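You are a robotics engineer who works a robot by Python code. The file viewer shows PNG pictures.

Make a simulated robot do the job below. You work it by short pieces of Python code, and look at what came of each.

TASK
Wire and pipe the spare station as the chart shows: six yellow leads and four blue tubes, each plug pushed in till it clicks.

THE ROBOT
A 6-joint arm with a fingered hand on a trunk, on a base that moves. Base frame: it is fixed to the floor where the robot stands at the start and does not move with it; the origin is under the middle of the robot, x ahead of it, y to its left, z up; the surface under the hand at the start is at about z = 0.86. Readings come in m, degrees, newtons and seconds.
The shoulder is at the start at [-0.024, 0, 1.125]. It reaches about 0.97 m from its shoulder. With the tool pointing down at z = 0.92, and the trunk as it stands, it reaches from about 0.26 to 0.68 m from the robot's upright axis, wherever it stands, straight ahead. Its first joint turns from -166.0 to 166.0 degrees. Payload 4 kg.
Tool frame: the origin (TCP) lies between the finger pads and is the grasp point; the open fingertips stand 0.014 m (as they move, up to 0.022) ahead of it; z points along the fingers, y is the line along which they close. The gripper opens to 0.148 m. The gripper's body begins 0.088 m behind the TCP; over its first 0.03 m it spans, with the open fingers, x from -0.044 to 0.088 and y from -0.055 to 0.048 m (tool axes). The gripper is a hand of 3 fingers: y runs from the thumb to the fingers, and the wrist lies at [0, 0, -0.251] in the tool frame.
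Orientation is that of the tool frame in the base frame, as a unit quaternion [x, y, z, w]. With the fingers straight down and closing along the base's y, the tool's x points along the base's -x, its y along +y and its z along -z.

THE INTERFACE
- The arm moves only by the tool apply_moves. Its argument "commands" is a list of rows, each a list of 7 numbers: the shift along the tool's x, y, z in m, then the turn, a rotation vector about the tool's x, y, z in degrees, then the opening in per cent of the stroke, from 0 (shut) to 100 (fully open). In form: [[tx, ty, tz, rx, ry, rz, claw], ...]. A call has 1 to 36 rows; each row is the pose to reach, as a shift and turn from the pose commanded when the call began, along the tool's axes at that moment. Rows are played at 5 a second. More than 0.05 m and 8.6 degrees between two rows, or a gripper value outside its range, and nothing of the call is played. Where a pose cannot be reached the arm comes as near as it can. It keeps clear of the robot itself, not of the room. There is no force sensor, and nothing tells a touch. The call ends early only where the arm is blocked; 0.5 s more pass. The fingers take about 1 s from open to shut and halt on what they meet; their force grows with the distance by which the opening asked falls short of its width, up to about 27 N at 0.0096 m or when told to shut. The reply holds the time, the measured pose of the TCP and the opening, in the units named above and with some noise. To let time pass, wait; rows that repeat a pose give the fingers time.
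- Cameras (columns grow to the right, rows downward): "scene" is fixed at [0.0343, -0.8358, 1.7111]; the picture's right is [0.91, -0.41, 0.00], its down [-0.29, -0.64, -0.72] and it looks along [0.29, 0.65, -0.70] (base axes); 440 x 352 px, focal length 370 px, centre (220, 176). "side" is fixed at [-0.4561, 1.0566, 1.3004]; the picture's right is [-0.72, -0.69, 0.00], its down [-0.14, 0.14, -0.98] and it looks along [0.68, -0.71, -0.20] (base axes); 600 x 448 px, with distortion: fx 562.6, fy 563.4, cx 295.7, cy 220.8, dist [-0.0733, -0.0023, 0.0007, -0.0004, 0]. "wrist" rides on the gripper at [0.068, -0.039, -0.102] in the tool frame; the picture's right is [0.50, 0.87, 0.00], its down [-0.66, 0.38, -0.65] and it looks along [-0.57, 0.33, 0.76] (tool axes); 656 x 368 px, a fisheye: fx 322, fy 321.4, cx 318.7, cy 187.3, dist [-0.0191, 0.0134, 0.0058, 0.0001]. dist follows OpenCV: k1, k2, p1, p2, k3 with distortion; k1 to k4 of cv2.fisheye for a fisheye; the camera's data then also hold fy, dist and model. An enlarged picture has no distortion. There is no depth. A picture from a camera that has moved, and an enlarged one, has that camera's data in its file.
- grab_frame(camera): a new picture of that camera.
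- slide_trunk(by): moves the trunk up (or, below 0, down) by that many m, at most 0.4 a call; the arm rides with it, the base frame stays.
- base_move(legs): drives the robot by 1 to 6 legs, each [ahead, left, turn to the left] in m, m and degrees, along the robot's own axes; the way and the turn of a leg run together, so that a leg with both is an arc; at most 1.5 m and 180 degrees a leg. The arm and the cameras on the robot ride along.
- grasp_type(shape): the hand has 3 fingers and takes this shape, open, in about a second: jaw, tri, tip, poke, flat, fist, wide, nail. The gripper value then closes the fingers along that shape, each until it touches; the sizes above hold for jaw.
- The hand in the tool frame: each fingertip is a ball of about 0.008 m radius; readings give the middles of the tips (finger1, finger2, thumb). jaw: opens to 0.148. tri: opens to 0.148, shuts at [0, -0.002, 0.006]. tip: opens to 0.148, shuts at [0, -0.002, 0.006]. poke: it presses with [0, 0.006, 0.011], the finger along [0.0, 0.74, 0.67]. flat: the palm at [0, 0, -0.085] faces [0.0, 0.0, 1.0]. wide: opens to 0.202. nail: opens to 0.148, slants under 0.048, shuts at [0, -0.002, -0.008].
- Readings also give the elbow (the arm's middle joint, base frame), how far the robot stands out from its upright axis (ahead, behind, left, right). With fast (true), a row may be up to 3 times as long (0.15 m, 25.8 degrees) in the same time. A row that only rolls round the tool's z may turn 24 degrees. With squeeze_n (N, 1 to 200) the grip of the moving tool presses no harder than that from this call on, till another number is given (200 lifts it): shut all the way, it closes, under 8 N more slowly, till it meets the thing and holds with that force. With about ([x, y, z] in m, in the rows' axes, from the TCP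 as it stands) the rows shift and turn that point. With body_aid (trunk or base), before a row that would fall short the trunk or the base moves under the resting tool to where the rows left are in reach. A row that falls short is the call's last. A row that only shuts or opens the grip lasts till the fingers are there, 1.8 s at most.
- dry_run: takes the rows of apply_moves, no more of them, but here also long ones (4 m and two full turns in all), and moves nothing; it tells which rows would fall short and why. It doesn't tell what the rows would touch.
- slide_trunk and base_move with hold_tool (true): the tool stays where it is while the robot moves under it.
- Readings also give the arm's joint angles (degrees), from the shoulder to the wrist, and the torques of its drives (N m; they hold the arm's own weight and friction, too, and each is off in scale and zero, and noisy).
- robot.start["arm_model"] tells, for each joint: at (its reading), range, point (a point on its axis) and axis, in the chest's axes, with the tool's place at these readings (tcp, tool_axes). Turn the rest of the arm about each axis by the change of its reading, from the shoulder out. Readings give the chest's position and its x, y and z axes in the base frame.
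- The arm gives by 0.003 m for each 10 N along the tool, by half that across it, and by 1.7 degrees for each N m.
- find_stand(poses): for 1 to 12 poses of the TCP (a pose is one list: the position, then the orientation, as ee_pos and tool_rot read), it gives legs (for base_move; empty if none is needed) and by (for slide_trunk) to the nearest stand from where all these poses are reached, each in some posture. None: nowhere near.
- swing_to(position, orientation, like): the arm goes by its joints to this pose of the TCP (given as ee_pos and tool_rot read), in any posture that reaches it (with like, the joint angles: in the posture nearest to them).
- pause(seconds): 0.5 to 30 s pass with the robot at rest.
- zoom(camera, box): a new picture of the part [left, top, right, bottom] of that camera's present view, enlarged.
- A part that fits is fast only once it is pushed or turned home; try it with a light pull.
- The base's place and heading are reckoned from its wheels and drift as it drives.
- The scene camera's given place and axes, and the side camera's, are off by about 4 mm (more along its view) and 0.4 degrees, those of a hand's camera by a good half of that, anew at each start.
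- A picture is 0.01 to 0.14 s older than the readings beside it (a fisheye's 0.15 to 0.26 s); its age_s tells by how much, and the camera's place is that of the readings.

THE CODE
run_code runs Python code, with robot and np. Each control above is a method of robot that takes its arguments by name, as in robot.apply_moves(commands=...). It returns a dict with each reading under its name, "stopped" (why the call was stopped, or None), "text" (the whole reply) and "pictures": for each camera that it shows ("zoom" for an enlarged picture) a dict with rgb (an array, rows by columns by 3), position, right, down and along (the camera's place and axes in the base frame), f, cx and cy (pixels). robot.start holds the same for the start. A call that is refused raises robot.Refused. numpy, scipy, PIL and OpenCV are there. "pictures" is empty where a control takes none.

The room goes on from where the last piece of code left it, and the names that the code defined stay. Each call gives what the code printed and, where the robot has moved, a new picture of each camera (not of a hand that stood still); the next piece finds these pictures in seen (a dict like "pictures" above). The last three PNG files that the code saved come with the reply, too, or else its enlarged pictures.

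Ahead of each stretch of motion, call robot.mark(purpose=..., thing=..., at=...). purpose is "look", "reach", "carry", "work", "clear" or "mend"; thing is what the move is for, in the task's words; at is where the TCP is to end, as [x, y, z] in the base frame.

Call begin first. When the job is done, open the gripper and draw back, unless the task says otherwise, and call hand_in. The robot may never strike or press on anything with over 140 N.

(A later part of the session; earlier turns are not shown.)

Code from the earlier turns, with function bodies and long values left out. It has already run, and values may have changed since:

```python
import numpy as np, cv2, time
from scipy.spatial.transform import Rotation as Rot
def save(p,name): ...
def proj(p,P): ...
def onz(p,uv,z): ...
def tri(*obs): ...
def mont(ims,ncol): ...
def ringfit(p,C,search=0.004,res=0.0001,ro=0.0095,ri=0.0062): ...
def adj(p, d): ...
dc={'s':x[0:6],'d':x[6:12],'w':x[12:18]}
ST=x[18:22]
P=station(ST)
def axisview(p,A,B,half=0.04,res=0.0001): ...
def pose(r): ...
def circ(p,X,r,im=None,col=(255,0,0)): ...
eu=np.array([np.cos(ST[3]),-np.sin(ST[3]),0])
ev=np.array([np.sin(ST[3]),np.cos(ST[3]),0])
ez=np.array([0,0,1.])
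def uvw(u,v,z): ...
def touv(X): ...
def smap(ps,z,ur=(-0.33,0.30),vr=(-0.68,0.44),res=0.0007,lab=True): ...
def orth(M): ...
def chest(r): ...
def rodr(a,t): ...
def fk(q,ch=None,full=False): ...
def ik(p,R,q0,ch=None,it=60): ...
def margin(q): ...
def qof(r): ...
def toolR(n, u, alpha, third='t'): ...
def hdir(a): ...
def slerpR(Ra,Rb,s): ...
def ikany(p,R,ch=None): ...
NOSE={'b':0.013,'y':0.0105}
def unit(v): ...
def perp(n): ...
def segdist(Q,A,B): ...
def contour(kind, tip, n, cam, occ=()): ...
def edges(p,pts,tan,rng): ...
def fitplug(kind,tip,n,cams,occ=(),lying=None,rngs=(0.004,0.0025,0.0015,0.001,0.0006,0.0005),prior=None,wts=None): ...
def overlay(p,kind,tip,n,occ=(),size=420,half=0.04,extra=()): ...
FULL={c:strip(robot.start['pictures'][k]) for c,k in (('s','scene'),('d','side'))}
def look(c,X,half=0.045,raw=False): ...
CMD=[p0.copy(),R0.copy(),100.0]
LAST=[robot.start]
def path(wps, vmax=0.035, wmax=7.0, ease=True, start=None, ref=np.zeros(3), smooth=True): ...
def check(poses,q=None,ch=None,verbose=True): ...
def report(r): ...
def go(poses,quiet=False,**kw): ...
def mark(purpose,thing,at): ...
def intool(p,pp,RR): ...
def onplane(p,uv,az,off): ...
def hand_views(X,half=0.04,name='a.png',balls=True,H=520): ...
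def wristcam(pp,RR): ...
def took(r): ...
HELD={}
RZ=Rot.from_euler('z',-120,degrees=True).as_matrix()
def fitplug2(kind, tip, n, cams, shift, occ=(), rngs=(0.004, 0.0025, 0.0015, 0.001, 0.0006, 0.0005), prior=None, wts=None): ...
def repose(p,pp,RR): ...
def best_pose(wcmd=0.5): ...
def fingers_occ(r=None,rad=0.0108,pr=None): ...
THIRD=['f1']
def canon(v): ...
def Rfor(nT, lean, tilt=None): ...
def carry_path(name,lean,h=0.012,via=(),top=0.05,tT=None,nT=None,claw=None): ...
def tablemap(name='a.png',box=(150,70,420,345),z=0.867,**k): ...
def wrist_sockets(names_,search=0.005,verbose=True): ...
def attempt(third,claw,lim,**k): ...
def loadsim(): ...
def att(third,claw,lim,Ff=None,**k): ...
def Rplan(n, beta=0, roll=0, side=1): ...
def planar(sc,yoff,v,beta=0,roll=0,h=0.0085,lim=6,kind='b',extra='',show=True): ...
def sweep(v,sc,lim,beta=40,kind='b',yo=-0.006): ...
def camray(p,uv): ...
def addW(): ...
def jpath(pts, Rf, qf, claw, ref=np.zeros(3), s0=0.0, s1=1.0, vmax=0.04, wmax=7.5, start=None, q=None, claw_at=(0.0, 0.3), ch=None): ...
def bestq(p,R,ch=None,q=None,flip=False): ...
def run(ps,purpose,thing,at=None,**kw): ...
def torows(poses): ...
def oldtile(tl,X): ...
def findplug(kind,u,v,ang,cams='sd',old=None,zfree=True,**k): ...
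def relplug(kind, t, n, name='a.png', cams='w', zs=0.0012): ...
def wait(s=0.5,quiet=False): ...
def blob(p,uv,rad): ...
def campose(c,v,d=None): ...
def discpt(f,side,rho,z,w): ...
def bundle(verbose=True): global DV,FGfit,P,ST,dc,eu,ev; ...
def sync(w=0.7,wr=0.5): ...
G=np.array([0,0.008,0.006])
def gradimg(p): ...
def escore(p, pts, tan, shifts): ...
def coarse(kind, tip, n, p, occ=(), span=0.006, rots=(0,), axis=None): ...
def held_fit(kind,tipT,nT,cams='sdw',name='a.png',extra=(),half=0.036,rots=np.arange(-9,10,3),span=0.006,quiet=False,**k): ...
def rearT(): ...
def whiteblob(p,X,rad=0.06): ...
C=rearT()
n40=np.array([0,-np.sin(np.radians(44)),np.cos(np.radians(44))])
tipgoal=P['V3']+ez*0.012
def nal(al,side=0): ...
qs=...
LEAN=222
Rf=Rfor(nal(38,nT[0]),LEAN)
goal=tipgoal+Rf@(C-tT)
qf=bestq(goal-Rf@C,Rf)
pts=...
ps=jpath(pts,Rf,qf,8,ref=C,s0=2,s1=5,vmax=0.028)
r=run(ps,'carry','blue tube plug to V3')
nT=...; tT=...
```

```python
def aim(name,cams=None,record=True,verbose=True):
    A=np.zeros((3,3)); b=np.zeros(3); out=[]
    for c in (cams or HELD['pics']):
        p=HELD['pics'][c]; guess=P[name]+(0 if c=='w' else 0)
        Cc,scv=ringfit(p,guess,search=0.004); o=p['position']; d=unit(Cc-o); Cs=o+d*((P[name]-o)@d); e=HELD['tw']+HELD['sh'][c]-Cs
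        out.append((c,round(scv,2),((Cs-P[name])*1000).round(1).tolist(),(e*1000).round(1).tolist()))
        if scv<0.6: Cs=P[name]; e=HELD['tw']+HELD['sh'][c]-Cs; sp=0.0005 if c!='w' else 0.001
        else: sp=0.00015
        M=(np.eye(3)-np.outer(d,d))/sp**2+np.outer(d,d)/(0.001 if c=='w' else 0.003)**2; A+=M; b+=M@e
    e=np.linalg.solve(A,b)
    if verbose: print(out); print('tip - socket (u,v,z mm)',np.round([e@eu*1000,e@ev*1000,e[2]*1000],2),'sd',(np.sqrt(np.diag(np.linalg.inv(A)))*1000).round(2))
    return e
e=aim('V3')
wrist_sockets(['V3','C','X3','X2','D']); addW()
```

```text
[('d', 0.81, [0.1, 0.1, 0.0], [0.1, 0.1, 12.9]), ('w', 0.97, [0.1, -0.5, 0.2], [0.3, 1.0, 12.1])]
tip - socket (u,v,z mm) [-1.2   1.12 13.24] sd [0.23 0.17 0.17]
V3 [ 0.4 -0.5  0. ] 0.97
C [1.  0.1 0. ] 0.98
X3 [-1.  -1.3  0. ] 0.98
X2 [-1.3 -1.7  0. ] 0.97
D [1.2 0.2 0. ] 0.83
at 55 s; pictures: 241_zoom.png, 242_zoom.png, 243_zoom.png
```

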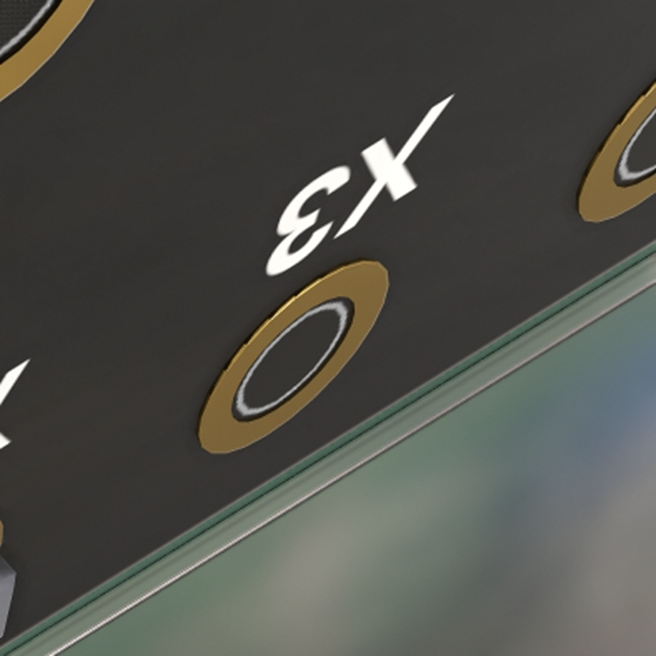

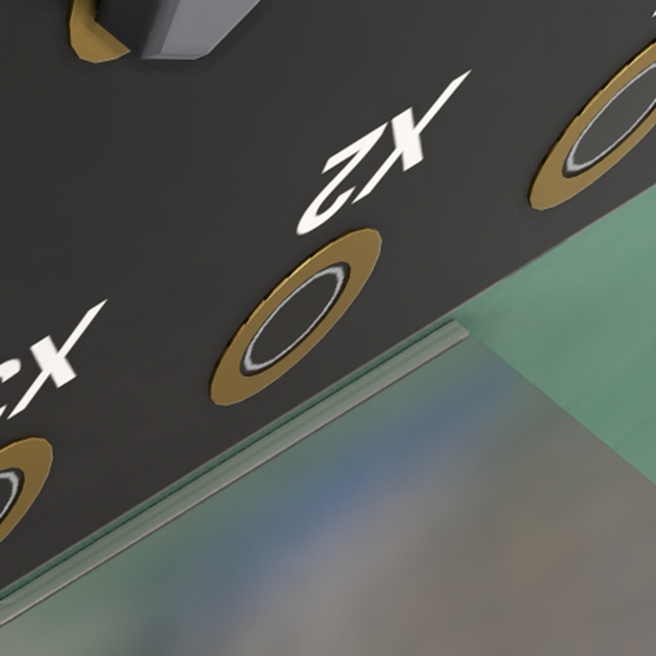

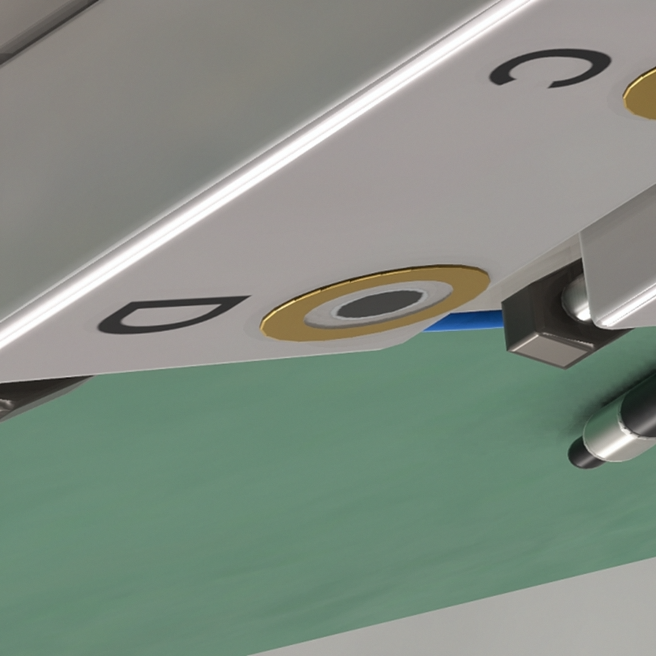

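```python
def pivot_poses(tip_now,name,alpha_end=4,d0=0.0015,d1=0.004,sp=None,lean=None,wmax=7.5):
    # tip_now: where the tip is in the frame of the commands; returns rows that put the tip in the mouth and stand plug and hand upright
    tT,nT=HELD['tip'],HELD['n']; tips=np.array(LAST[0]['fingertips']); pair=tips[:2] if THIRD[0]=='t' else tips[1:]
    L=float((tT-pair.mean(0))@nT) if sp is None else sp+NOSE[HELD['kind']]; g=tT-nT*L
    xa=np.array([1.,0,0]) if THIRD[0]=='t' else RZ.T@np.array([1.,0,0]); c=unit(xa-(xa@nT)*nT); nc=canon(nT); al=np.degrees(np.arctan2(-nc[1],nc[2]))
    nE=Rot.from_rotvec(-c*np.radians(al-alpha_end)).apply(nT)
    S0=CMD[0]+CMD[1]@tT-tip_now          # the socket in the frame of the commands
    n0=CMD[1]@nT; R0_=CMD[1]
    if lean is None: 
        d=CMD[1]@(np.array([0,-1.,0]) if THIRD[0]=='t' else np.array([0.866,0.5,0])); d=d-(d@n0)*n0; lean=np.degrees(np.arctan2(d@ev,d@eu))
    RE=Rfor(nE,lean); cl=CMD[2]
    h=max(tip_now[2],0.004)
    down=[(S0-n0*s-R0_@tT,R0_,cl) for s in ([h*0.6] if h>0.008 else [])+[0.003,0.0005,-d0]]
    N=int(np.ceil(np.degrees(Rot.from_matrix(RE@R0_.T).magnitude())/wmax))+1; up=[]
    for k in range(1,N+1):
        s=k/N; Rk=slerpR(R0_,RE,s); nk=unit(n0*(1-min(1,s*1.5))-ez*min(1,s*1.5)); d=d0+(d1-d0)*max(0,(s-0.5)*2)
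        up.append((S0+nk*(d-L)-Rk@g,Rk,cl))
    return down,up,g+nE*L,nE,S0
down,up,tE,nE,S0=pivot_poses(e,'V3')
r=run(down+up,'work','blue tube plug into V3')
if r:
    wait(0.5,True); tT,nT=held_fit('b',tE,nE,cams='sdw',extra=[P['V3']]); e=aim('V3')
```

```text
rows 10 margin 34 maxstep 21 err 0.0000 q end [ 11.  33.  89.   2.  45. -46.] min|q6| 23
t 57.0 stop None uvz [-0.0058 -0.2267  0.9458] err(world mm) [-1.8 -0.1  0.9] rot [-0.08  0.05 -0.2 ] gap 0.0127
  tips [[11.5, 6.7, 5.0], [-11.0, 7.0, 4.7], [-0.3, -14.1, 5.6]] q [10.6, 32.7, 0.0, 89.6, 2.1, 45.1, -45.4] tq [-0.7, -19.79, 0.03, -6.18, 0.08, -0.06, -0.01]
tip canon [ 4.8  4.4 41.7] alpha 12.7 side 2.3 tilt from down 8.9 [(42, 101, 0.11), (28, 72, 0.01), (66, 115, 0.12)] score [1.7, 1.3, 1.4] shifts [[1.8, -3.1, -1.7], [-0.4, -0.7, 1.0], [-0.0, 0.0, 0.0]]
   finger s 21.8 radial canon [ 8.8 -5.3 -1.6] 10.4
   finger s 22.9 radial canon [-14.4  -5.8  -0.7] 15.5
   finger s 18.3 radial canon [ -3.9 -25.4  -5.6] 26.3
[('s', 0.66, [0.1, -0.1, -0.0], [0.8, -2.6, -4.3]), ('d', 0.81, [0.1, 0.1, -0.0], [-1.4, -0.3, -1.6]), ('w', 0.74, [0.2, -0.3, 0.2], [-1.1, 0.8, -2.8])]
tip - socket (u,v,z mm) [ 0.44 -1.33 -3.55] sd [0.12 0.11 0.12]
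at 58 s; pictures: scene, wrist, side, a.png
```

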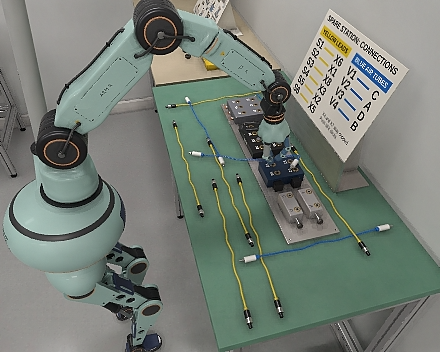

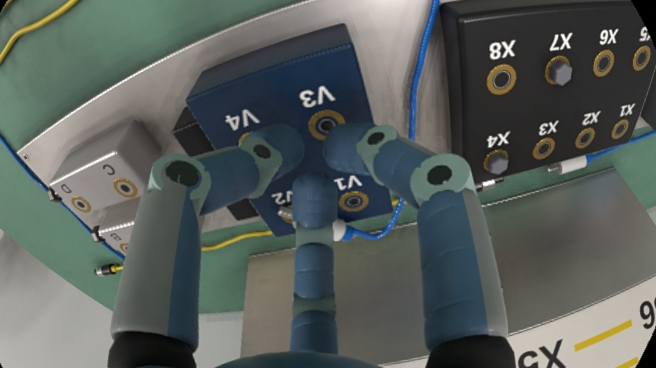

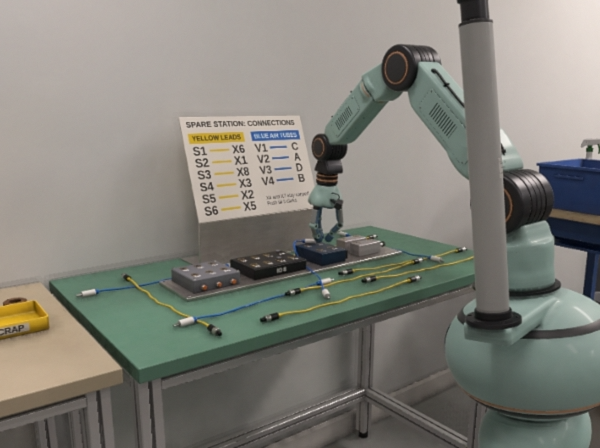

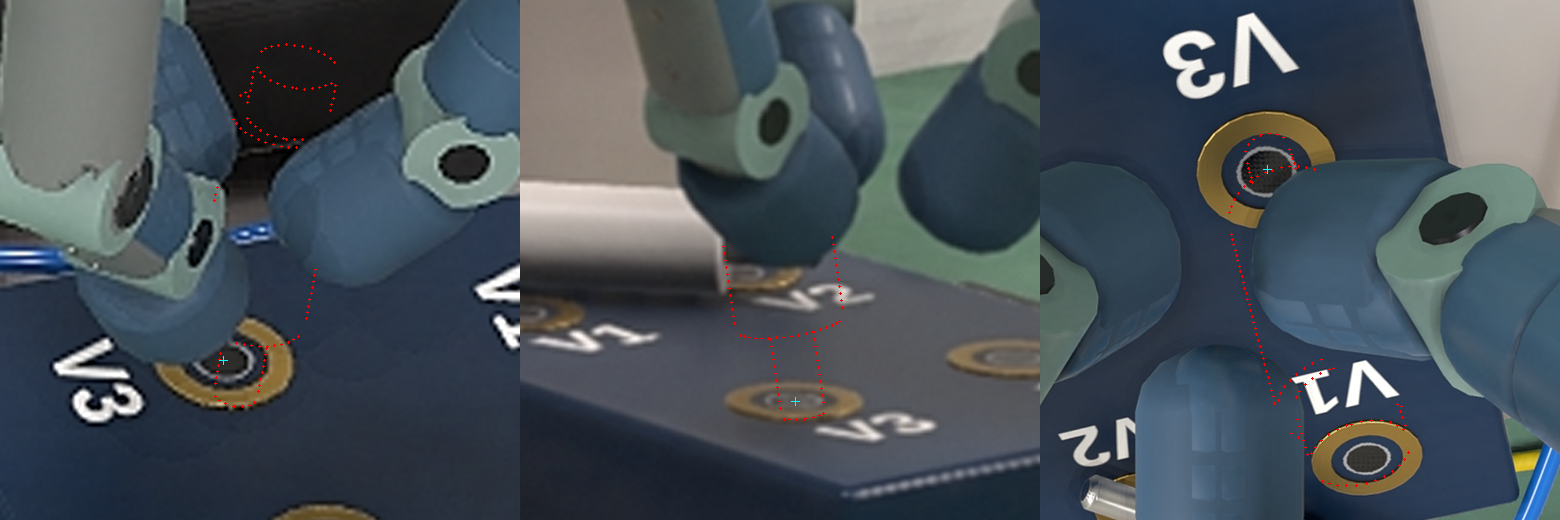

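```python
X=uvw(0.07,-0.22,0.913)
V=hand_views(X,0.06,balls=False)
```

```text
at 58 s; pictures: a.png
```

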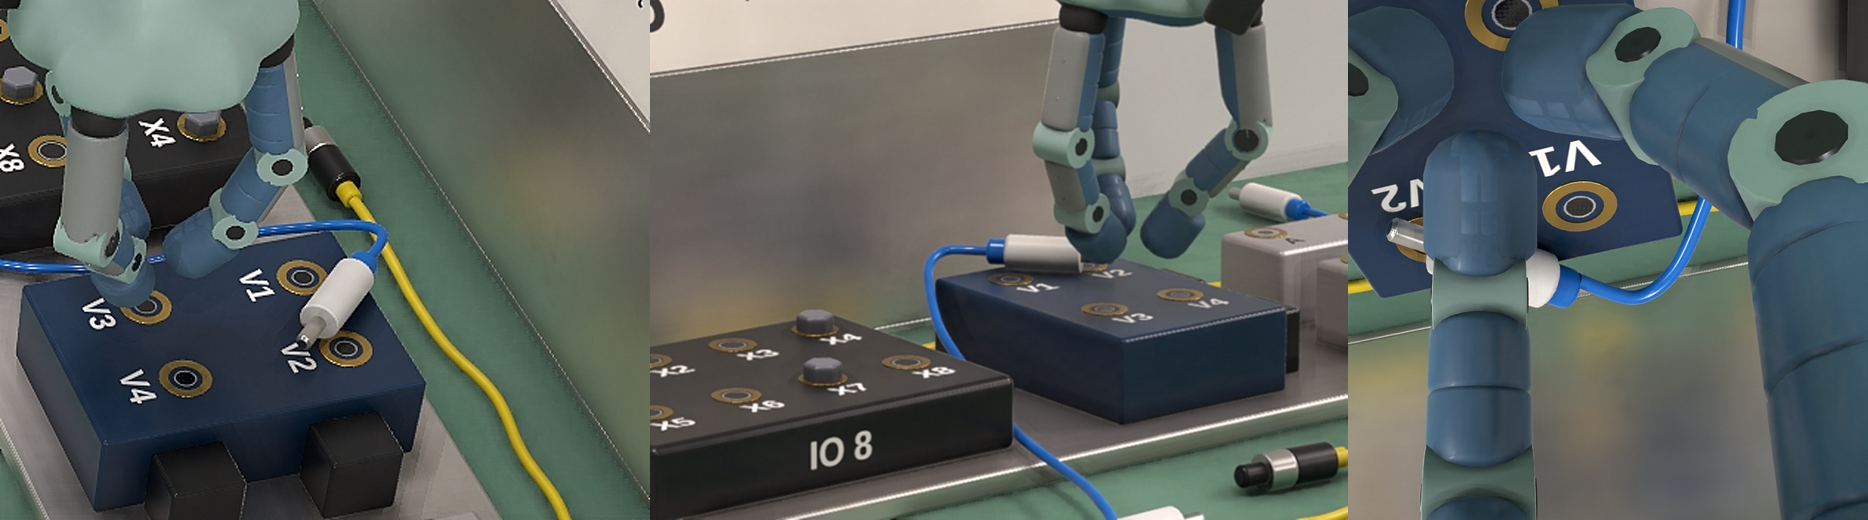

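```python
sc1=tablemap()
```

```text
at 58 s; pictures: a.png
```

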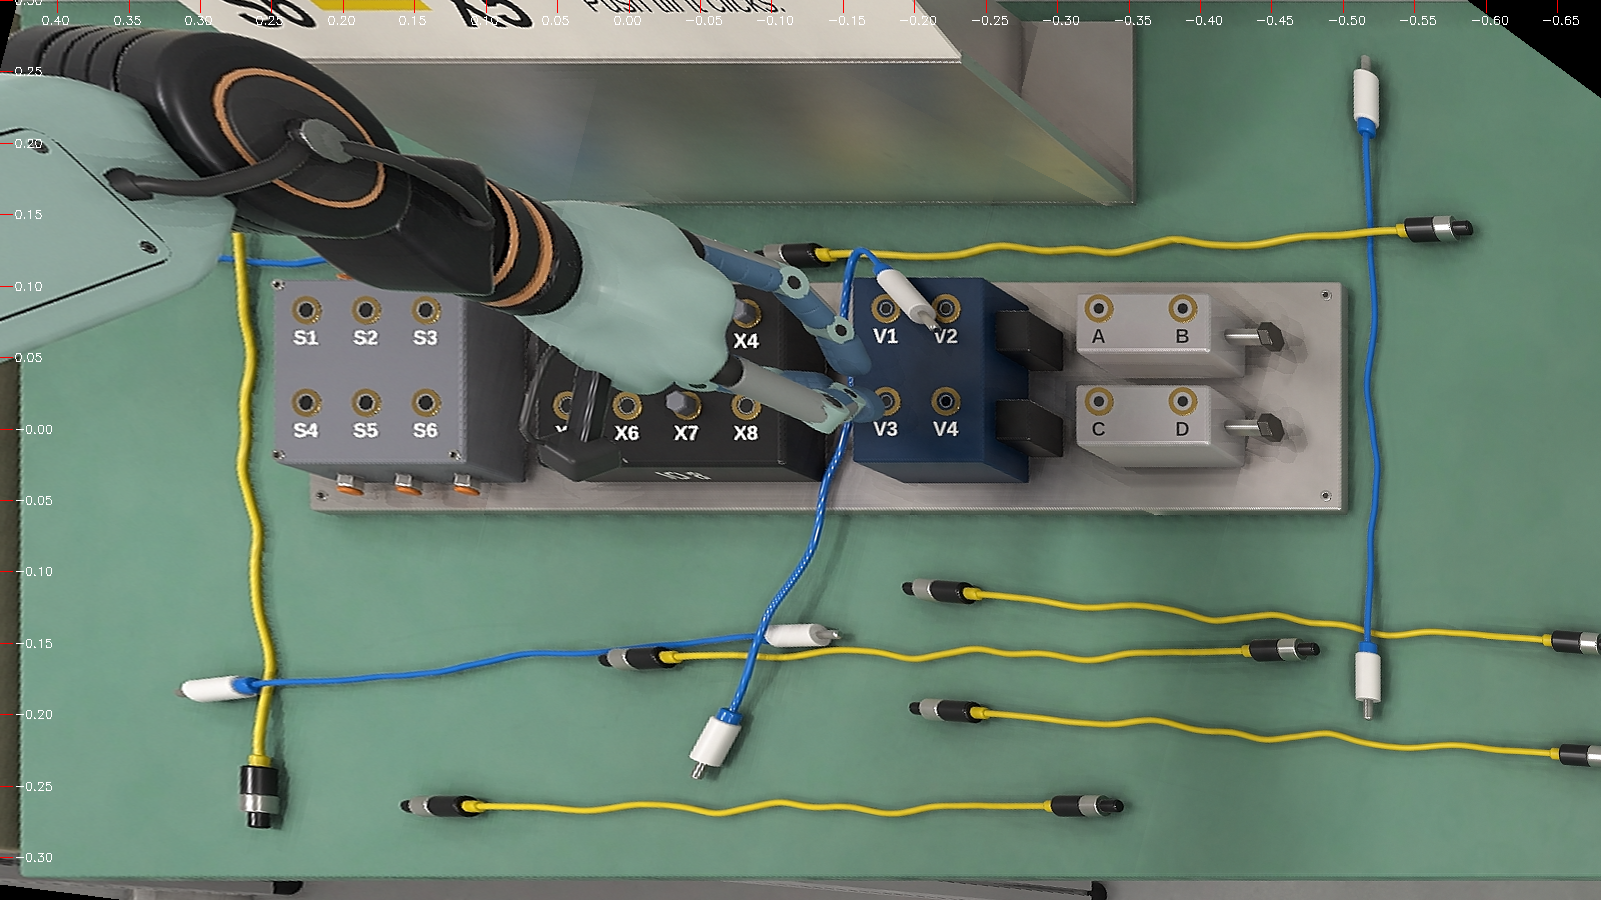

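```python
bundle(False); ZA=P['X5'][2]-0.0334; ZT=ZA-0.0075; print(ST,ZT,dc['w'])
def findplug(kind,u,v,ang,cams='sd',old=None,z=None,show='b.png',**k):
    z=ZA if z is None else z; n=hdir(ang); tip=uvw(u,v,z); ps=[oldtile(old,tip-n*0.025) if (c=='s' and old) else look(c,tip-n*0.025) for c in cams]
    b=coarse(kind,tip,n,ps[0],span=0.008,rots=np.arange(-12,13,3),axis=ez); c=b[1]-b[2]*0.025; c=onz(ps[0],proj(ps[0],c),z); n=b[2]; tip=c+n*0.025
    pr=lambda t2,n2: np.array([((t2-n2*0.03)[2]-z)/0.001*0.5,n2[2]/0.03])
    t,n,q=fitplug(kind,tip,n,ps,prior=pr,rngs=(0.002,0.0012,0.0008,0.0005),**k); print('tip uv',touv(t).round(4),'ang',round(np.degrees(np.arctan2(n@ev,n@eu)),1),'pitch',np.degrees(np.arcsin(n[2])).round(1),q,'score %.1f'%b[0])
    ims=[overlay(p,kind,t,n,size=300) for p in ps]
    if show: save(mont(ims,len(ims)),show)
    return t,n,ims
def relplug(kind,t,n,name='a.png',zs=0.001):
    pp,RR=CMD[0],best_pose()[1]; occ=fingers_occ(pr=(pp,RR)); p=repose(look('w',t-n*0.025,0.036),pp,RR)
    b=coarse(kind,t,n,p,occ,span=0.005); c=onz(p,proj(p,b[1]-n*0.025),(t-n*0.025)[2]); 
    z0=(t-n*0.03)[2]; pr=lambda t2,n2: np.array([((t2-n2*0.03)[2]-z0)/zs*0.3,(n2[2]-n[2])/0.02])
    t2,n2,sh,q=fitplug2(kind,c+n*0.025,n,[p],[0],occ=occ,prior=pr,rngs=(0.0015,0.001,0.0006,0.0004))
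    print('hand camera: shift uvz',((touv(t2-n2*0.04)-touv(t-n*0.04))*1000).round(1),'ang',np.degrees(np.arctan2(n2@ev,n2@eu)).round(1),q,'score %.1f'%b[0])
    if name: save(overlay(p,kind,t2,n2,occ),name)
    return t2,n2
PK={}
def pickpose(kind,t,n,al=40,sp=0.026,yaw=0):
    nh=Rot.from_rotvec(ez*np.radians(yaw)).apply(unit(n*[1,1,0])); R=toolR(nh,ez,al,'t'); pin=t-n*(NOSE[kind]+sp); pin[2]=min(pin[2],PK.get('zmax',9))+0.003
    return pin-R@G,R,pin,nh
def settle_rows(ps,k=1): return ps+[ps[-1]]*k
def reach(kind,t,n,via=(),al=40,sp=0.026,thing=None,claw=20,s0=0.05,up=0.05,h=0.024,purpose='reach',flip=False,yaw=0,dry=False):
    pg,R,pin,nh=pickpose(kind,t,n,al,sp,yaw); hov=pin+ez*h-nh*0.004; qf=bestq(hov-R@G,R,flip=flip); print('q',None if qf is None else qf.round(0))
    if qf is None: return None
    cur=CMD[0]+CMD[1]@G; pts=([cur+ez*up] if up else [])+list(via)+[hov+ez*0.045-nh*0.008,hov]
    ps=jpath(pts,R,qf,claw,ref=G,s0=(0.08 if up else 0.0),s1=len(pts)-1)
    PK.update(kind=kind,t=t,n=n,al=al,sp=sp,yaw=yaw,thing=thing or ('blue tube plug' if kind=='b' else 'yellow lead plug'),purpose=purpose)
    if dry: check(ps); return ps
    r=run(ps,purpose,PK['thing'],pg)
    if r: wait(0.5,True); sync(0.25,0.25); PK['t2'],PK['n2']=relplug(kind,t,n)
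    return r
t,n,_=findplug('b',-0.243,-0.048,152)
r=reach('b',t,n,via=[uvw(-0.12,-0.15,1.02)],purpose='mend')
```

```text
[0.59138825 0.11793813 0.90052166 0.16052813] 0.8596216626382199 [ 0.00185459 -0.00134078 -0.00430208  0.00088042  0.00110139  0.00278703]
tip uv [-0.2441 -0.0476  0.8677] ang 151.2 pitch 0.0 [(178, 179, 0.01), (160, 162, 0.08)] score 4.8
q [ 3. 45. 92. 26. 82. 19.]
rows 16 margin 29 maxstep 8 err 0.0000 q end [ 3. 45. 92. 26. 82. 19.] min|q6| 48
t 61.2 stop None uvz [-0.2082 -0.0672  0.9033] err(world mm) [-1.2  1.1 -1.4] rot [ 0.05 -0.11 -0.06] gap 0.0292
  tips [[19.3, 10.2, 5.8], [-19.9, 11.9, 6.4], [-0.2, -23.4, 6.0]] q [3.5, 44.8, 0.0, 92.0, 26.5, 81.2, 19.2] tq [-0.01, -21.45, -0.27, -4.37, 0.28, 0.78, -0.04]
hand camera: shift uvz [-0.5 -0.5 -0.5] ang 151.1 [(107, 112, 0.04)] score 4.7
at 62 s; pictures: scene, wrist, side, b.png, a.png
```

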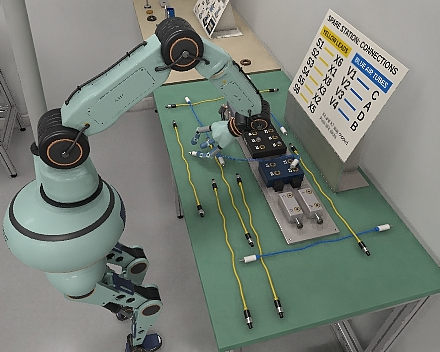

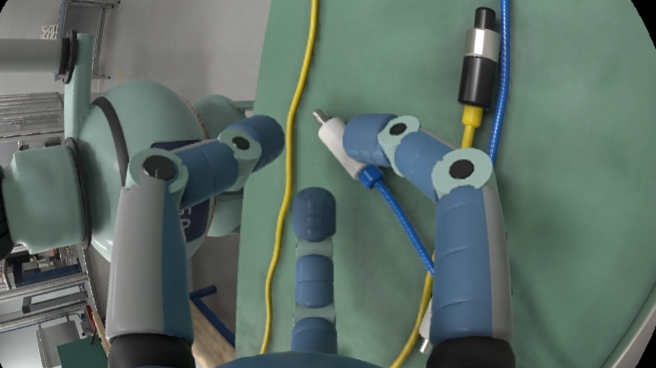

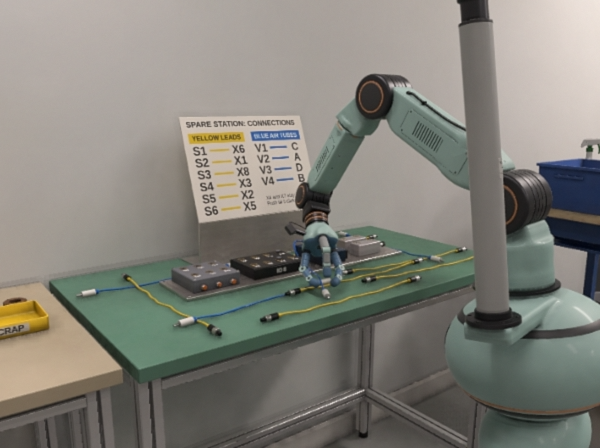

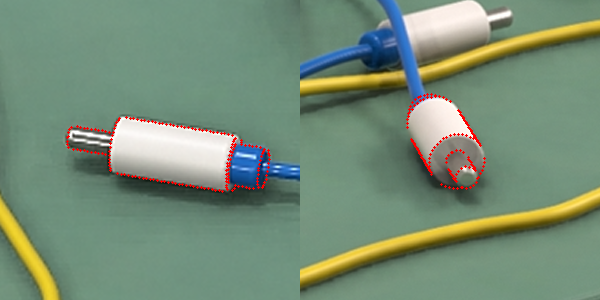

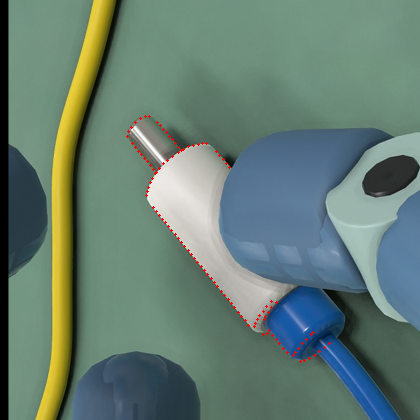

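```python
def grip(sq=5.5,claw=8,lift=0.02,press=0.003,cams='w',open_=20):
    kind=PK['kind']; t=PK['t2']; n=PK['n2']; pg,R,pin,nh=pickpose(kind,t,n,PK['al'],PK['sp'],PK['yaw'])
    ps=[(pg+ez*h,R,open_) for h in (0.014,0.006,0.001)]+[(pg-ez*0.001,R,14),(pg-ez*(press-0.0005),R,claw),(pg-ez*press,R,claw),(pg-ez*press,R,claw)]
    r=run(ps,PK['purpose'],PK['thing'],squeeze_n=sq)
    if r is None: return
    tT=R.T@(t-pg+ez*0.001); nT=R.T@n
    if lift:
        mark('carry',PK['thing'],pg+ez*lift); r=go([(pg+ez*lift*k,R,claw) for k in (0.05,0.35,0.7,0.95,1.0)])
    return held_fit(kind,tT,nT,cams=cams)
tT,nT=grip(5.5,cams='sdw')
```

```text
rows 7 margin 35 maxstep 1 err 0.0000 q end [ 3. 48. 92. 27. 79. 18.] min|q6| 79
t 63.3 stop None uvz [-0.2114 -0.0664  0.8777] err(world mm) [-0.4  0.4  0.5] rot [-0.05 -0.15  0.03] gap 0.0171
  tips [[13.9, 7.0, 5.0], [-14.2, 6.3, 6.1], [-0.5, -10.4, 2.2]] q [3.3, 47.5, 0.0, 92.1, 26.9, 78.6, 18.1] tq [-0.33, -20.99, 0.18, -3.8, 0.32, 0.78, 0.03]
t 64.6 stop None uvz [-0.2124 -0.0648  0.9002] err(world mm) [-1.1  2.1  0. ] rot [-0.05 -0.15  0.03] gap 0.0157
  tips [[13.9, 7.0, 5.0], [-12.9, 4.5, 5.5], [-0.1, -10.1, 4.2]] q [3.3, 44.7, 0.0, 93.0, 26.8, 80.2, 18.9] tq [-0.44, -20.97, -0.39, -4.37, 0.36, 0.99, 0.05]
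tip canon [ -0.7 -17.5  36.8] alpha 41.5 side 2.2 tilt from down 91.5 [(81, 98, 0.02), (129, 138, 0.06), (100, 119, 0.07)] score [3.2, 3.5, 4.0] shifts [[1.8, 1.1, 2.0], [0.7, 0.2, 0.7], [0.0, 0.0, 0.0]]
   finger s 26.5 radial canon [16.2 -1.7 -2.3] 16.4
   finger s 25.5 radial canon [-10.7  -3.5  -2.6] 11.5
   finger s 16.3 radial canon [  1.8 -12.  -10.8] 16.2
at 65 s; pictures: scene, wrist, side, a.png
```

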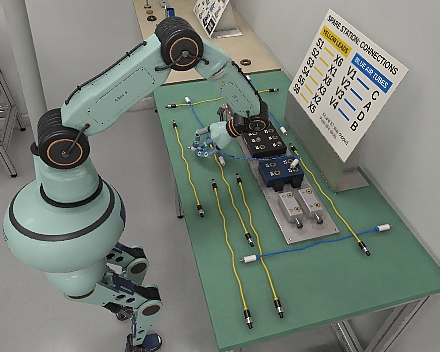

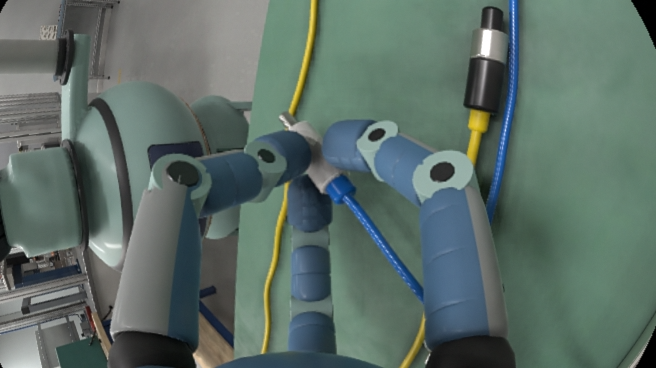

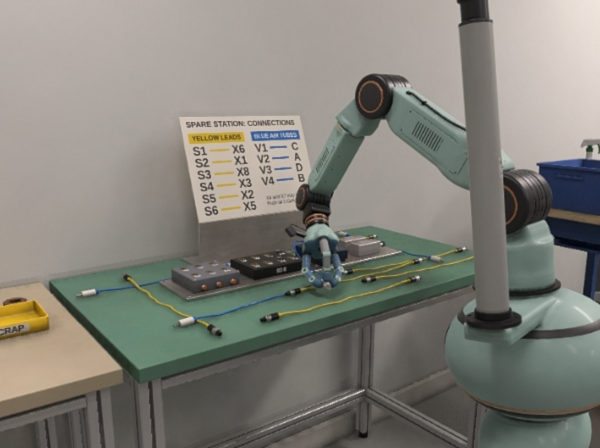

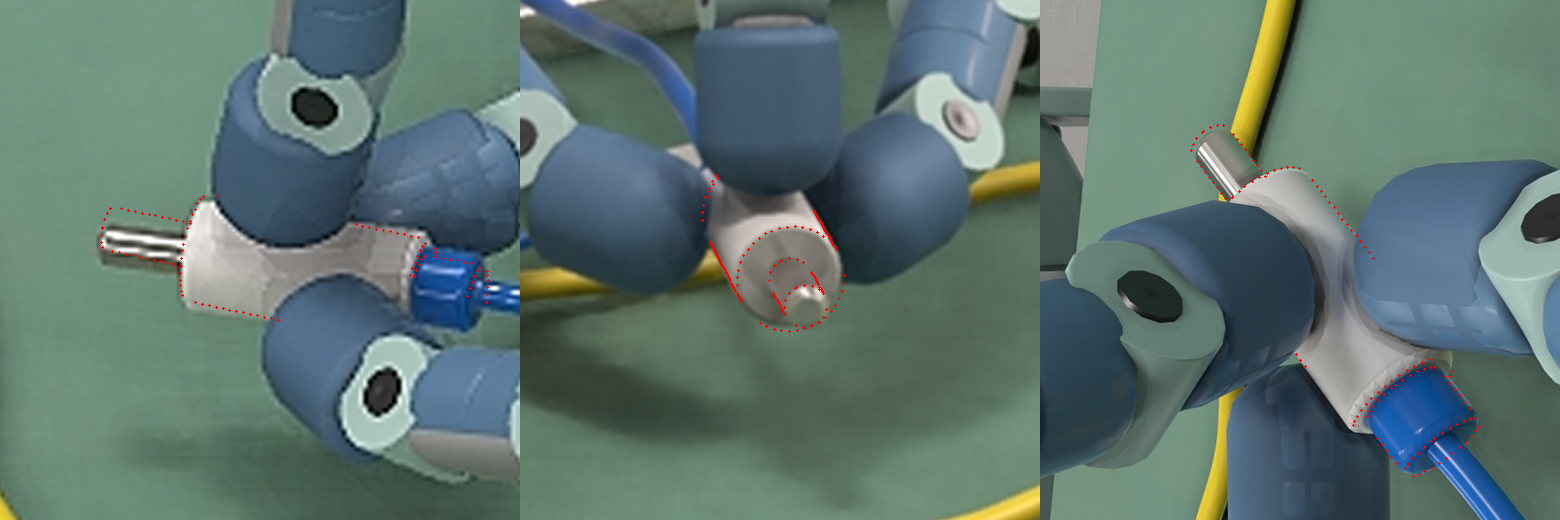

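```python
w_a=HELD['pics']['w']; d_a=HELD['pics']['d']
wait(2.0)
Xc=HELD['tw']-HELD['nw']*0.018
w_b=look('w',CMD[0]+CMD[1]@(tT-nT*0.018),0.036); d_b=look('d',CMD[0]+CMD[1]@(tT-nT*0.018),0.036)
def warp_to(p,q):
    # picture q in the pixel grid of p (same camera)
    k=p['f']/q['f']; M=np.array([[k,0,p['cx']-k*q['cx']],[0,k,p['cy']-k*q['cy']]]); return cv2.warpAffine(q['rgb'],M,p['rgb'].shape[1::-1],flags=cv2.INTER_CUBIC)
def diffim(p,q):
    a=cv2.cvtColor(p['rgb'],cv2.COLOR_RGB2GRAY); b=cv2.cvtColor(warp_to(p,q),cv2.COLOR_RGB2GRAY); return np.stack([a,b,b],-1)
save(mont([diffim(w_a,w_b),diffim(d_a,d_b)],2),'a.png')
```

```text
t 66.6 stop None uvz [-0.2122 -0.0649  0.9002] err(world mm) [-1.  2.  0.] rot [ 0.05 -0.11  0.01] gap 0.0152
  tips [[13.9, 7.0, 5.0], [-14.6, 5.5, 5.5], [-0.1, -10.1, 4.2]] q [3.3, 44.8, 0.0, 92.9, 26.8, 80.2, 18.9] tq [-0.44, -20.92, 0.48, -4.46, 0.31, 0.84, 0.07]
at 67 s; pictures: scene, wrist, side, a.png
```

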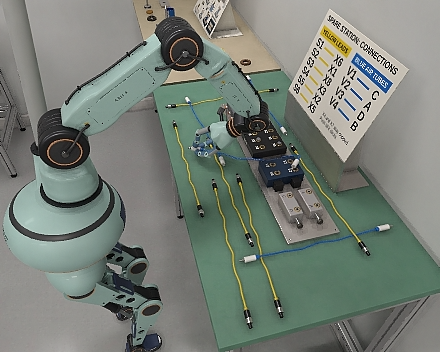

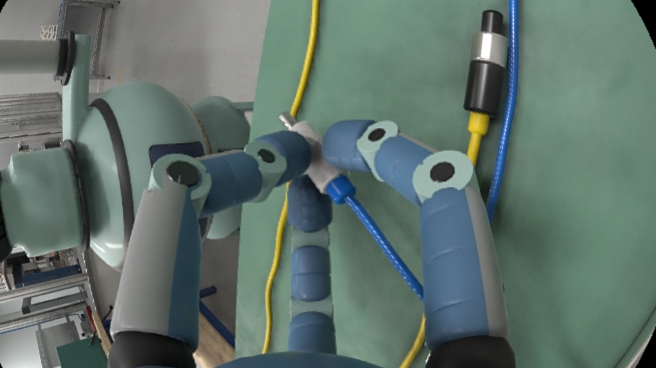

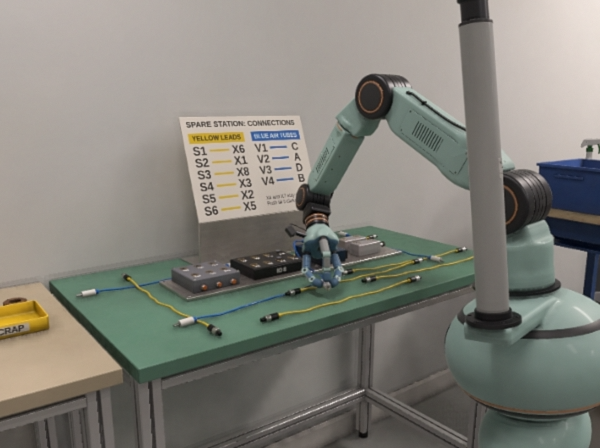

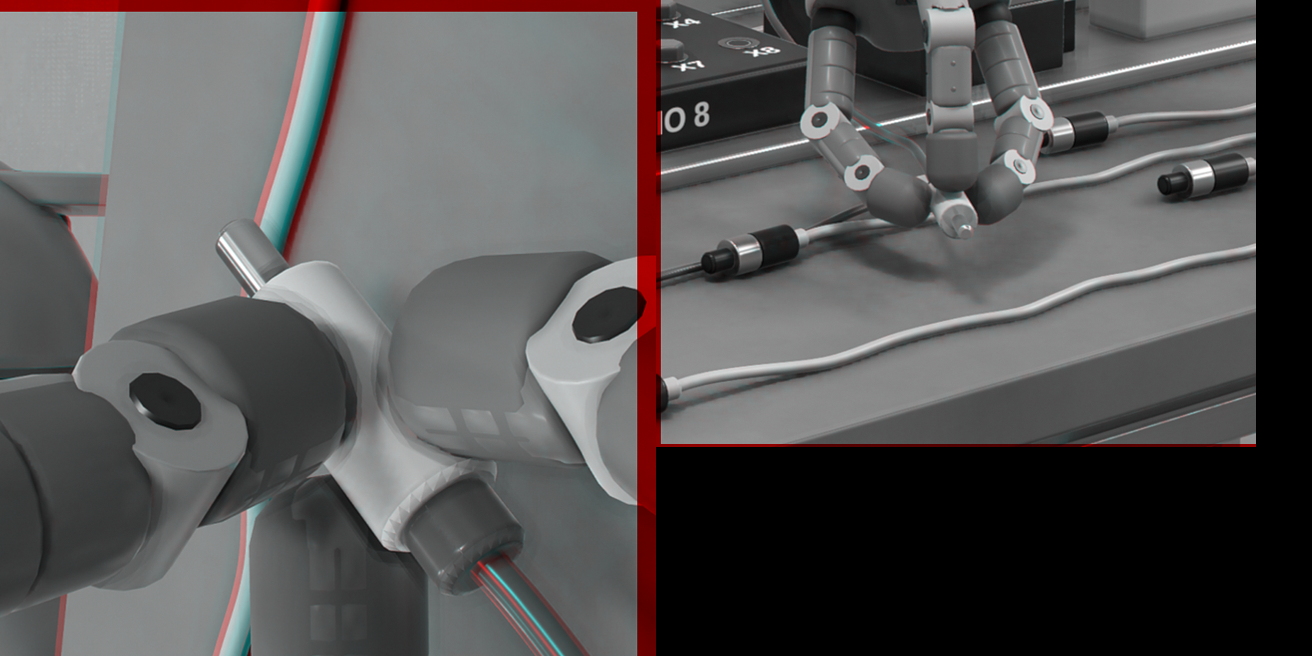

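```python
def pinch_prior(pp,RR,x0=0.0003,sx=0.0006):
    def f(t2,n2):
        tT=RR.T@(t2-pp); nT=RR.T@n2; s=(tT-G)@nT; o=tT-nT*s-G
        return np.array([(o[0]-x0)/sx*0.5,nT[0]/0.06*0.3])
    return f
def held_fit(kind,tipT,nT,cams='sdw',name='a.png',extra=(),half=0.036,rots=np.arange(-9,10,3),span=0.005,quiet=False,size=460):
    pp,RR=best_pose(0.6); t=pp+RR@tipT; n=RR@nT; occ=fingers_occ(pr=(pp,RR)); pr=pinch_prior(pp,RR)
    ps=[look(c,t-n*0.018,half) for c in cams]; ps=[repose(p,pp,RR) if c=='w' else p for c,p in zip(cams,ps)]; pw_=ps[cams.index('w')]
    b=coarse(kind,t,n,pw_,occ,span=span,rots=rots,axis=RR[:,0]); t,n=b[1],b[2]
    # slide along the view till the axis is between the fingers
    v=unit(t-n*0.025-pw_['position']); tT_=RR.T@(t-pp); nT_=RR.T@n; o=tT_-nT_*((tT_-G)@nT_)-G; t=t+v*np.clip((0.0003-o[0])/(RR[:,0]@v),-0.006,0.006)
    t,n,_,_=fitplug2(kind,t,n,[pw_],[0],occ=occ,rngs=(0.0012,0.0008,0.0005),prior=pr)
    moved=[];sh0=[];scs=[round(b[0],1)]
    for c,p in zip(cams,ps):
        s=np.zeros(3)
        if c!='w':
            bb=coarse(kind,t,n,p,occ,span=0.003); scs.append(round(bb[0],1))
            if len(bb)>1: s=bb[1]-t
        q=dict(p); q['position']=p['position']-s; moved.append(q); sh0.append(s)
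    t2,n2,sh,q=fitplug2(kind,t,n,moved,[0 if c=='w' else 0.003 for c in cams],occ=occ,rngs=(0.0015,0.001,0.0007,0.0005,0.0004),prior=pr); sh=sh+np.array(sh0)
    tT=RR.T@(t2-pp); n_T=RR.T@n2; s=(tT-G)@n_T; o=tT-n_T*s-G
    print('tip',(tT*1000).round(1),'alpha %.1f side %.1f'%(np.degrees(np.arctan2(-n_T[1],n_T[2])),np.degrees(np.arcsin(n_T[0]))),'tilt %.1f'%np.degrees(np.arccos(-n2[2])),'sp %.1f'%((s-NOSE[kind])*1000),'off',(o*1000).round(1),q,'score',scs,'shifts',(sh*1000).round(1).tolist())
    if name: save(mont([overlay(p,kind,t2+s,n2,occ,size=size,half=half,extra=extra) for p,s in zip(ps,sh)],len(ps)),name)
    HELD.update(kind=kind,tip=tT,n=n_T,pics=dict(zip(cams,ps)),tw=t2,nw=n2,sh=dict(zip(cams,sh)),pose=(pp,RR)); return tT,n_T
tT,nT=held_fit('b',tT,nT,name='b.png')
C=rearT(); Rh=Rfor(nT,222)
pts=[uvw(-0.17,-0.09,0.99),uvw(-0.04,-0.17,1.15),uvw(0.0,-0.19,1.26),uvw(-0.02,-0.18,1.305),uvw(-0.13,-0.11,1.31),uvw(-0.25,-0.04,1.28)]
qf=bestq(pts[-1]-Rh@C,Rh); print(qf)
ps=jpath(pts,Rh,qf,8,ref=C,s0=0.05,s1=4,vmax=0.035)
r=run(ps,'mend','blue tube')
if r:
    wait(0.5,True); tT,nT=held_fit('b',tT,nT,cams='w')
```

```text
tip [  0.  -17.1  35. ] alpha 38.6 side 0.3 tilt 88.6 sp 25.3 off [-0.2 -1.2 -0.9] [(111, 114, 0.01), (128, 133, 0.03), (113, 129, 0.1)] score [3.6, 4.7, 4.1] shifts [[-0.6, 0.3, -0.2], [-0.4, -0.2, -0.8], [-0.0, -0.0, 0.0]]
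[-10.19730629 -32.19711169 124.19919522  17.52619505  45.56099323
 -31.35132949]
rows 26 margin 23 maxstep 6 err 0.0000 q end [-10. -32. 124.  18.  46. -31.] min|q6| 46
t 72.3 stop None uvz [-0.257  -0.0449  1.2659] err(world mm) [-0.4  0.7  0.9] rot [-0.14 -0.28 -0.38] gap 0.0153
  tips [[13.9, 7.0, 5.0], [-12.6, 6.0, 4.7], [-0.3, -10.7, 3.3]] q [-10.7, -32.4, 0.0, 124.5, 16.8, 45.0, -30.4] tq [0.17, -1.88, 0.19, -8.62, 0.42, -0.43, 0.01]
tip [  1.5 -18.   33.4] alpha 42.3 side 2.2 tilt 4.1 sp 24.8 off [ 0.1 -0.5 -0.5] [(109, 123, 0.11)] score [3.0] shifts [[0.0, -0.0, -0.0]]
at 73 s; pictures: scene, wrist, side, b.png, a.png
```

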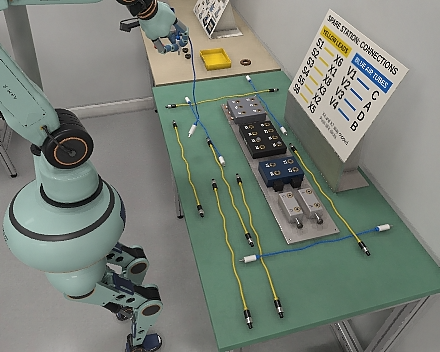

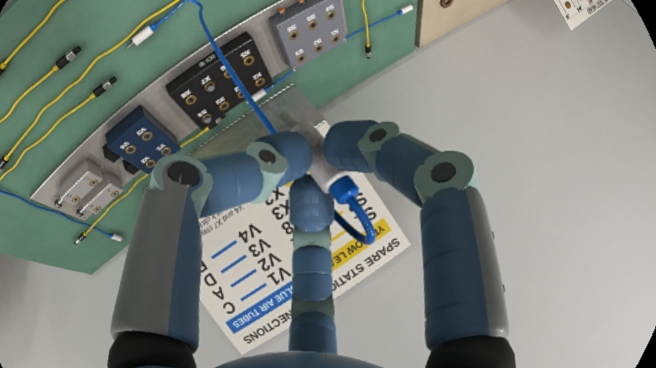

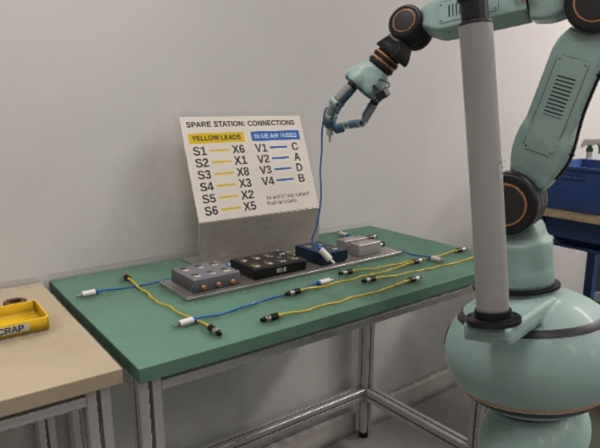

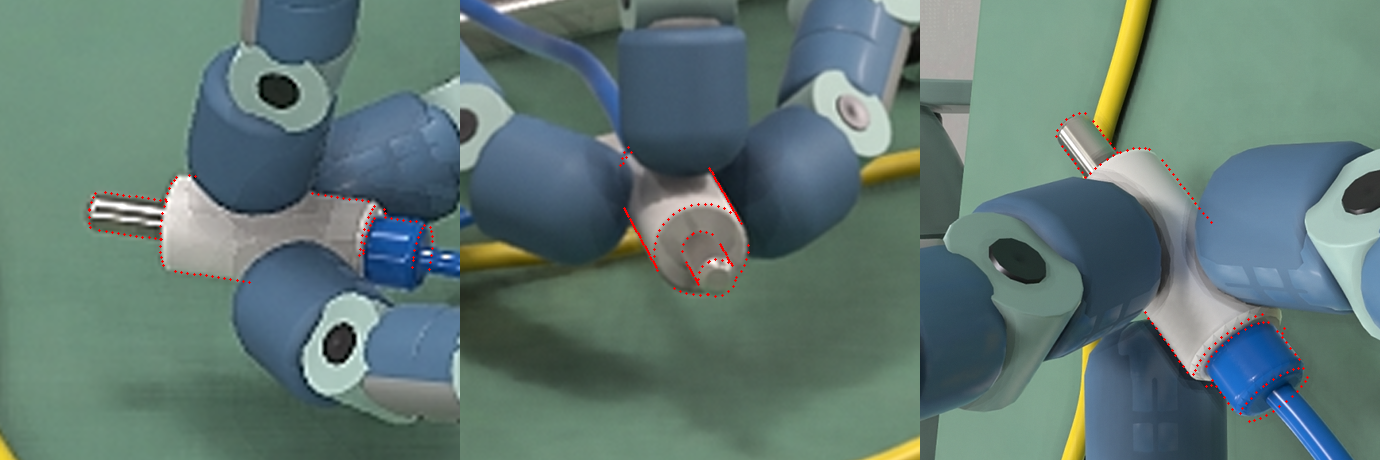

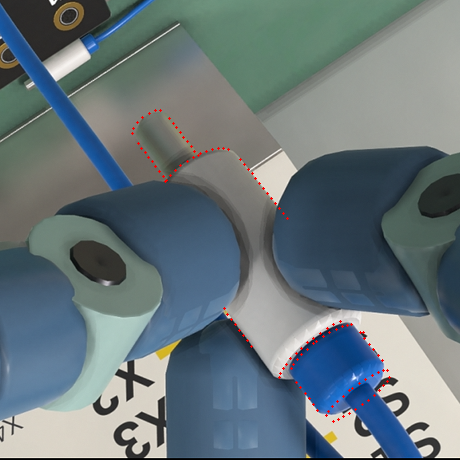

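```python
def hanging(kind,uv_s,uv_d,name='a.png'):
    # uv_*: (nose, rear) in the plain scene and side pictures
    sa=adj(FULL['s'],dc['s']); da=adj(FULL['d'],dc['d'])
    A,e1=tri((sa,uv_s[0]),(da,uv_d[0])); B,e2=tri((sa,uv_s[1]),(da,uv_d[1])); n=unit(A-B); A=(A+B)/2+n*0.026
    ps_=[look(c,A-n*0.025) for c in 'sd']; b=coarse(kind,A,n,ps_[1],rots=np.arange(-15,16,5)); tt,nn,q=fitplug(kind,b[1],b[2],ps_)
    print('tip',touv(tt).round(3),'dir ang %.0f pitch %.0f'%(np.degrees(np.arctan2(nn@ev,nn@eu)),np.degrees(np.arcsin(nn[2]))),q,'tip - held rear',(touv(tt)-touv(CMD[0]+CMD[1]@rearT())).round(3))
    save(mont([overlay(p,kind,tt,nn) for p in ps_],2),name); return tt,nn
tt,nn=hanging('b',((189,137),(195,124)),((334,263),(317,245)))
```

```text
tip [-0.237 -0.059  0.946] dir ang -142 pitch -46 [(114, 202, 0.01), (177, 179, 0.01)] tip - held rear [ 0.011 -0.02  -0.334]
at 74 s; pictures: a.png
```

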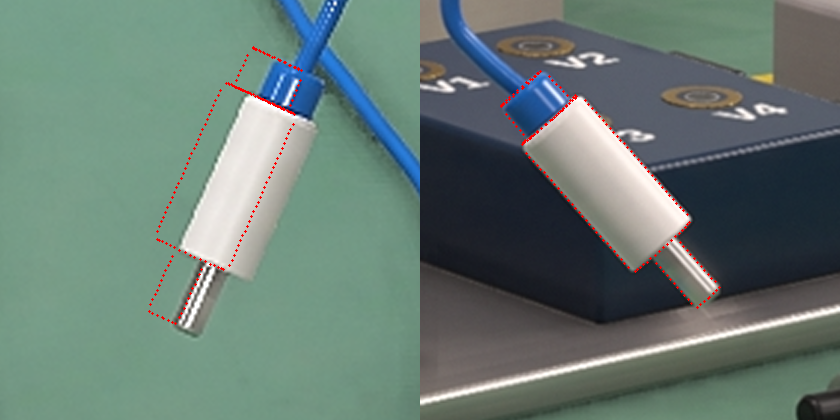

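```python
def carry(name,lean,via,h=0.007,s0=0.05,vmax=0.035,above=0.035,thing=None,cams='dw',dry=False,s1=None,flip=False):
    tT,nT=HELD['tip'],HELD['n']; C=rearT(); Rf=Rfor(nT,lean); goal=P[name]+ez*h+Rf@(C-tT); qf=bestq(goal-Rf@C,Rf,flip=flip); print('q',None if qf is None else qf.round(0))
    if qf is None: return
    last=via[-1] if len(via) else CMD[0]; pts=list(via)+[goal+ez*above+unit((last-goal)*[1,1,0])*0.008,goal]
    ps=jpath(pts,Rf,qf,CMD[2],ref=C,s0=s0,s1=len(pts)-1 if s1 is None else s1,vmax=vmax)
    if dry: check(ps); return ps
    r=run(ps,'carry',(thing or ('blue tube plug' if HELD['kind']=='b' else 'yellow lead plug'))+' to '+name)
    if r:
        wait(0.5,True); sync(0.25,0.25); held_fit(HELD['kind'],tT,nT,cams=cams,extra=[P[name]]); HELD['e']=aim(name); HELD['name']=name
    return r
r=carry('V3',224,[uvw(-0.256,-0.075,1.23),uvw(-0.256,-0.08,1.195),uvw(-0.23,-0.10,1.15),uvw(-0.13,-0.18,1.07)],s0=2,vmax=0.028)
```

```text
q [  24.   29.  112.   85.   36. -131.]
rows 19 margin 7 maxstep 11 err 0.0000 q end [  24.   29.  112.   85.   36. -131.] min|q6| 36
t 78.5 stop None uvz [-0.0077 -0.2255  0.952 ] err(world mm) [-0.8  0.9  1.6] rot [ 0.07 -0.01  0.04] gap 0.0138
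  tips [[12.9, 5.2, 4.9], [-13.1, 5.3, 5.2], [-0.1, -9.4, 4.1]] q [24.3, 28.7, 0.0, 111.9, 85.5, 36.2, -131.8] tq [0.03, -18.96, 0.3, -5.21, 0.37, 0.48, 0.07]
tip [  1.1 -17.   35.5] alpha 40.0 side 1.6 tilt 2.4 sp 25.7 off [-0.  -0.1 -0.1] [(68, 75, 0.02), (106, 111, 0.05)] score [3.7, 2.9] shifts [[-0.1, -0.3, 0.8], [0.0, -0.0, 0.0]]
[('d', 0.8, [0.1, 0.1, -0.0], [1.3, 0.9, 8.0]), ('w', 0.97, [0.1, 0.3, 0.1], [1.4, 1.0, 7.2])]
tip - socket (u,v,z mm) [0.82 1.2  7.83] sd [0.21 0.15 0.15]
at 79 s; pictures: scene, wrist, side, a.png
```

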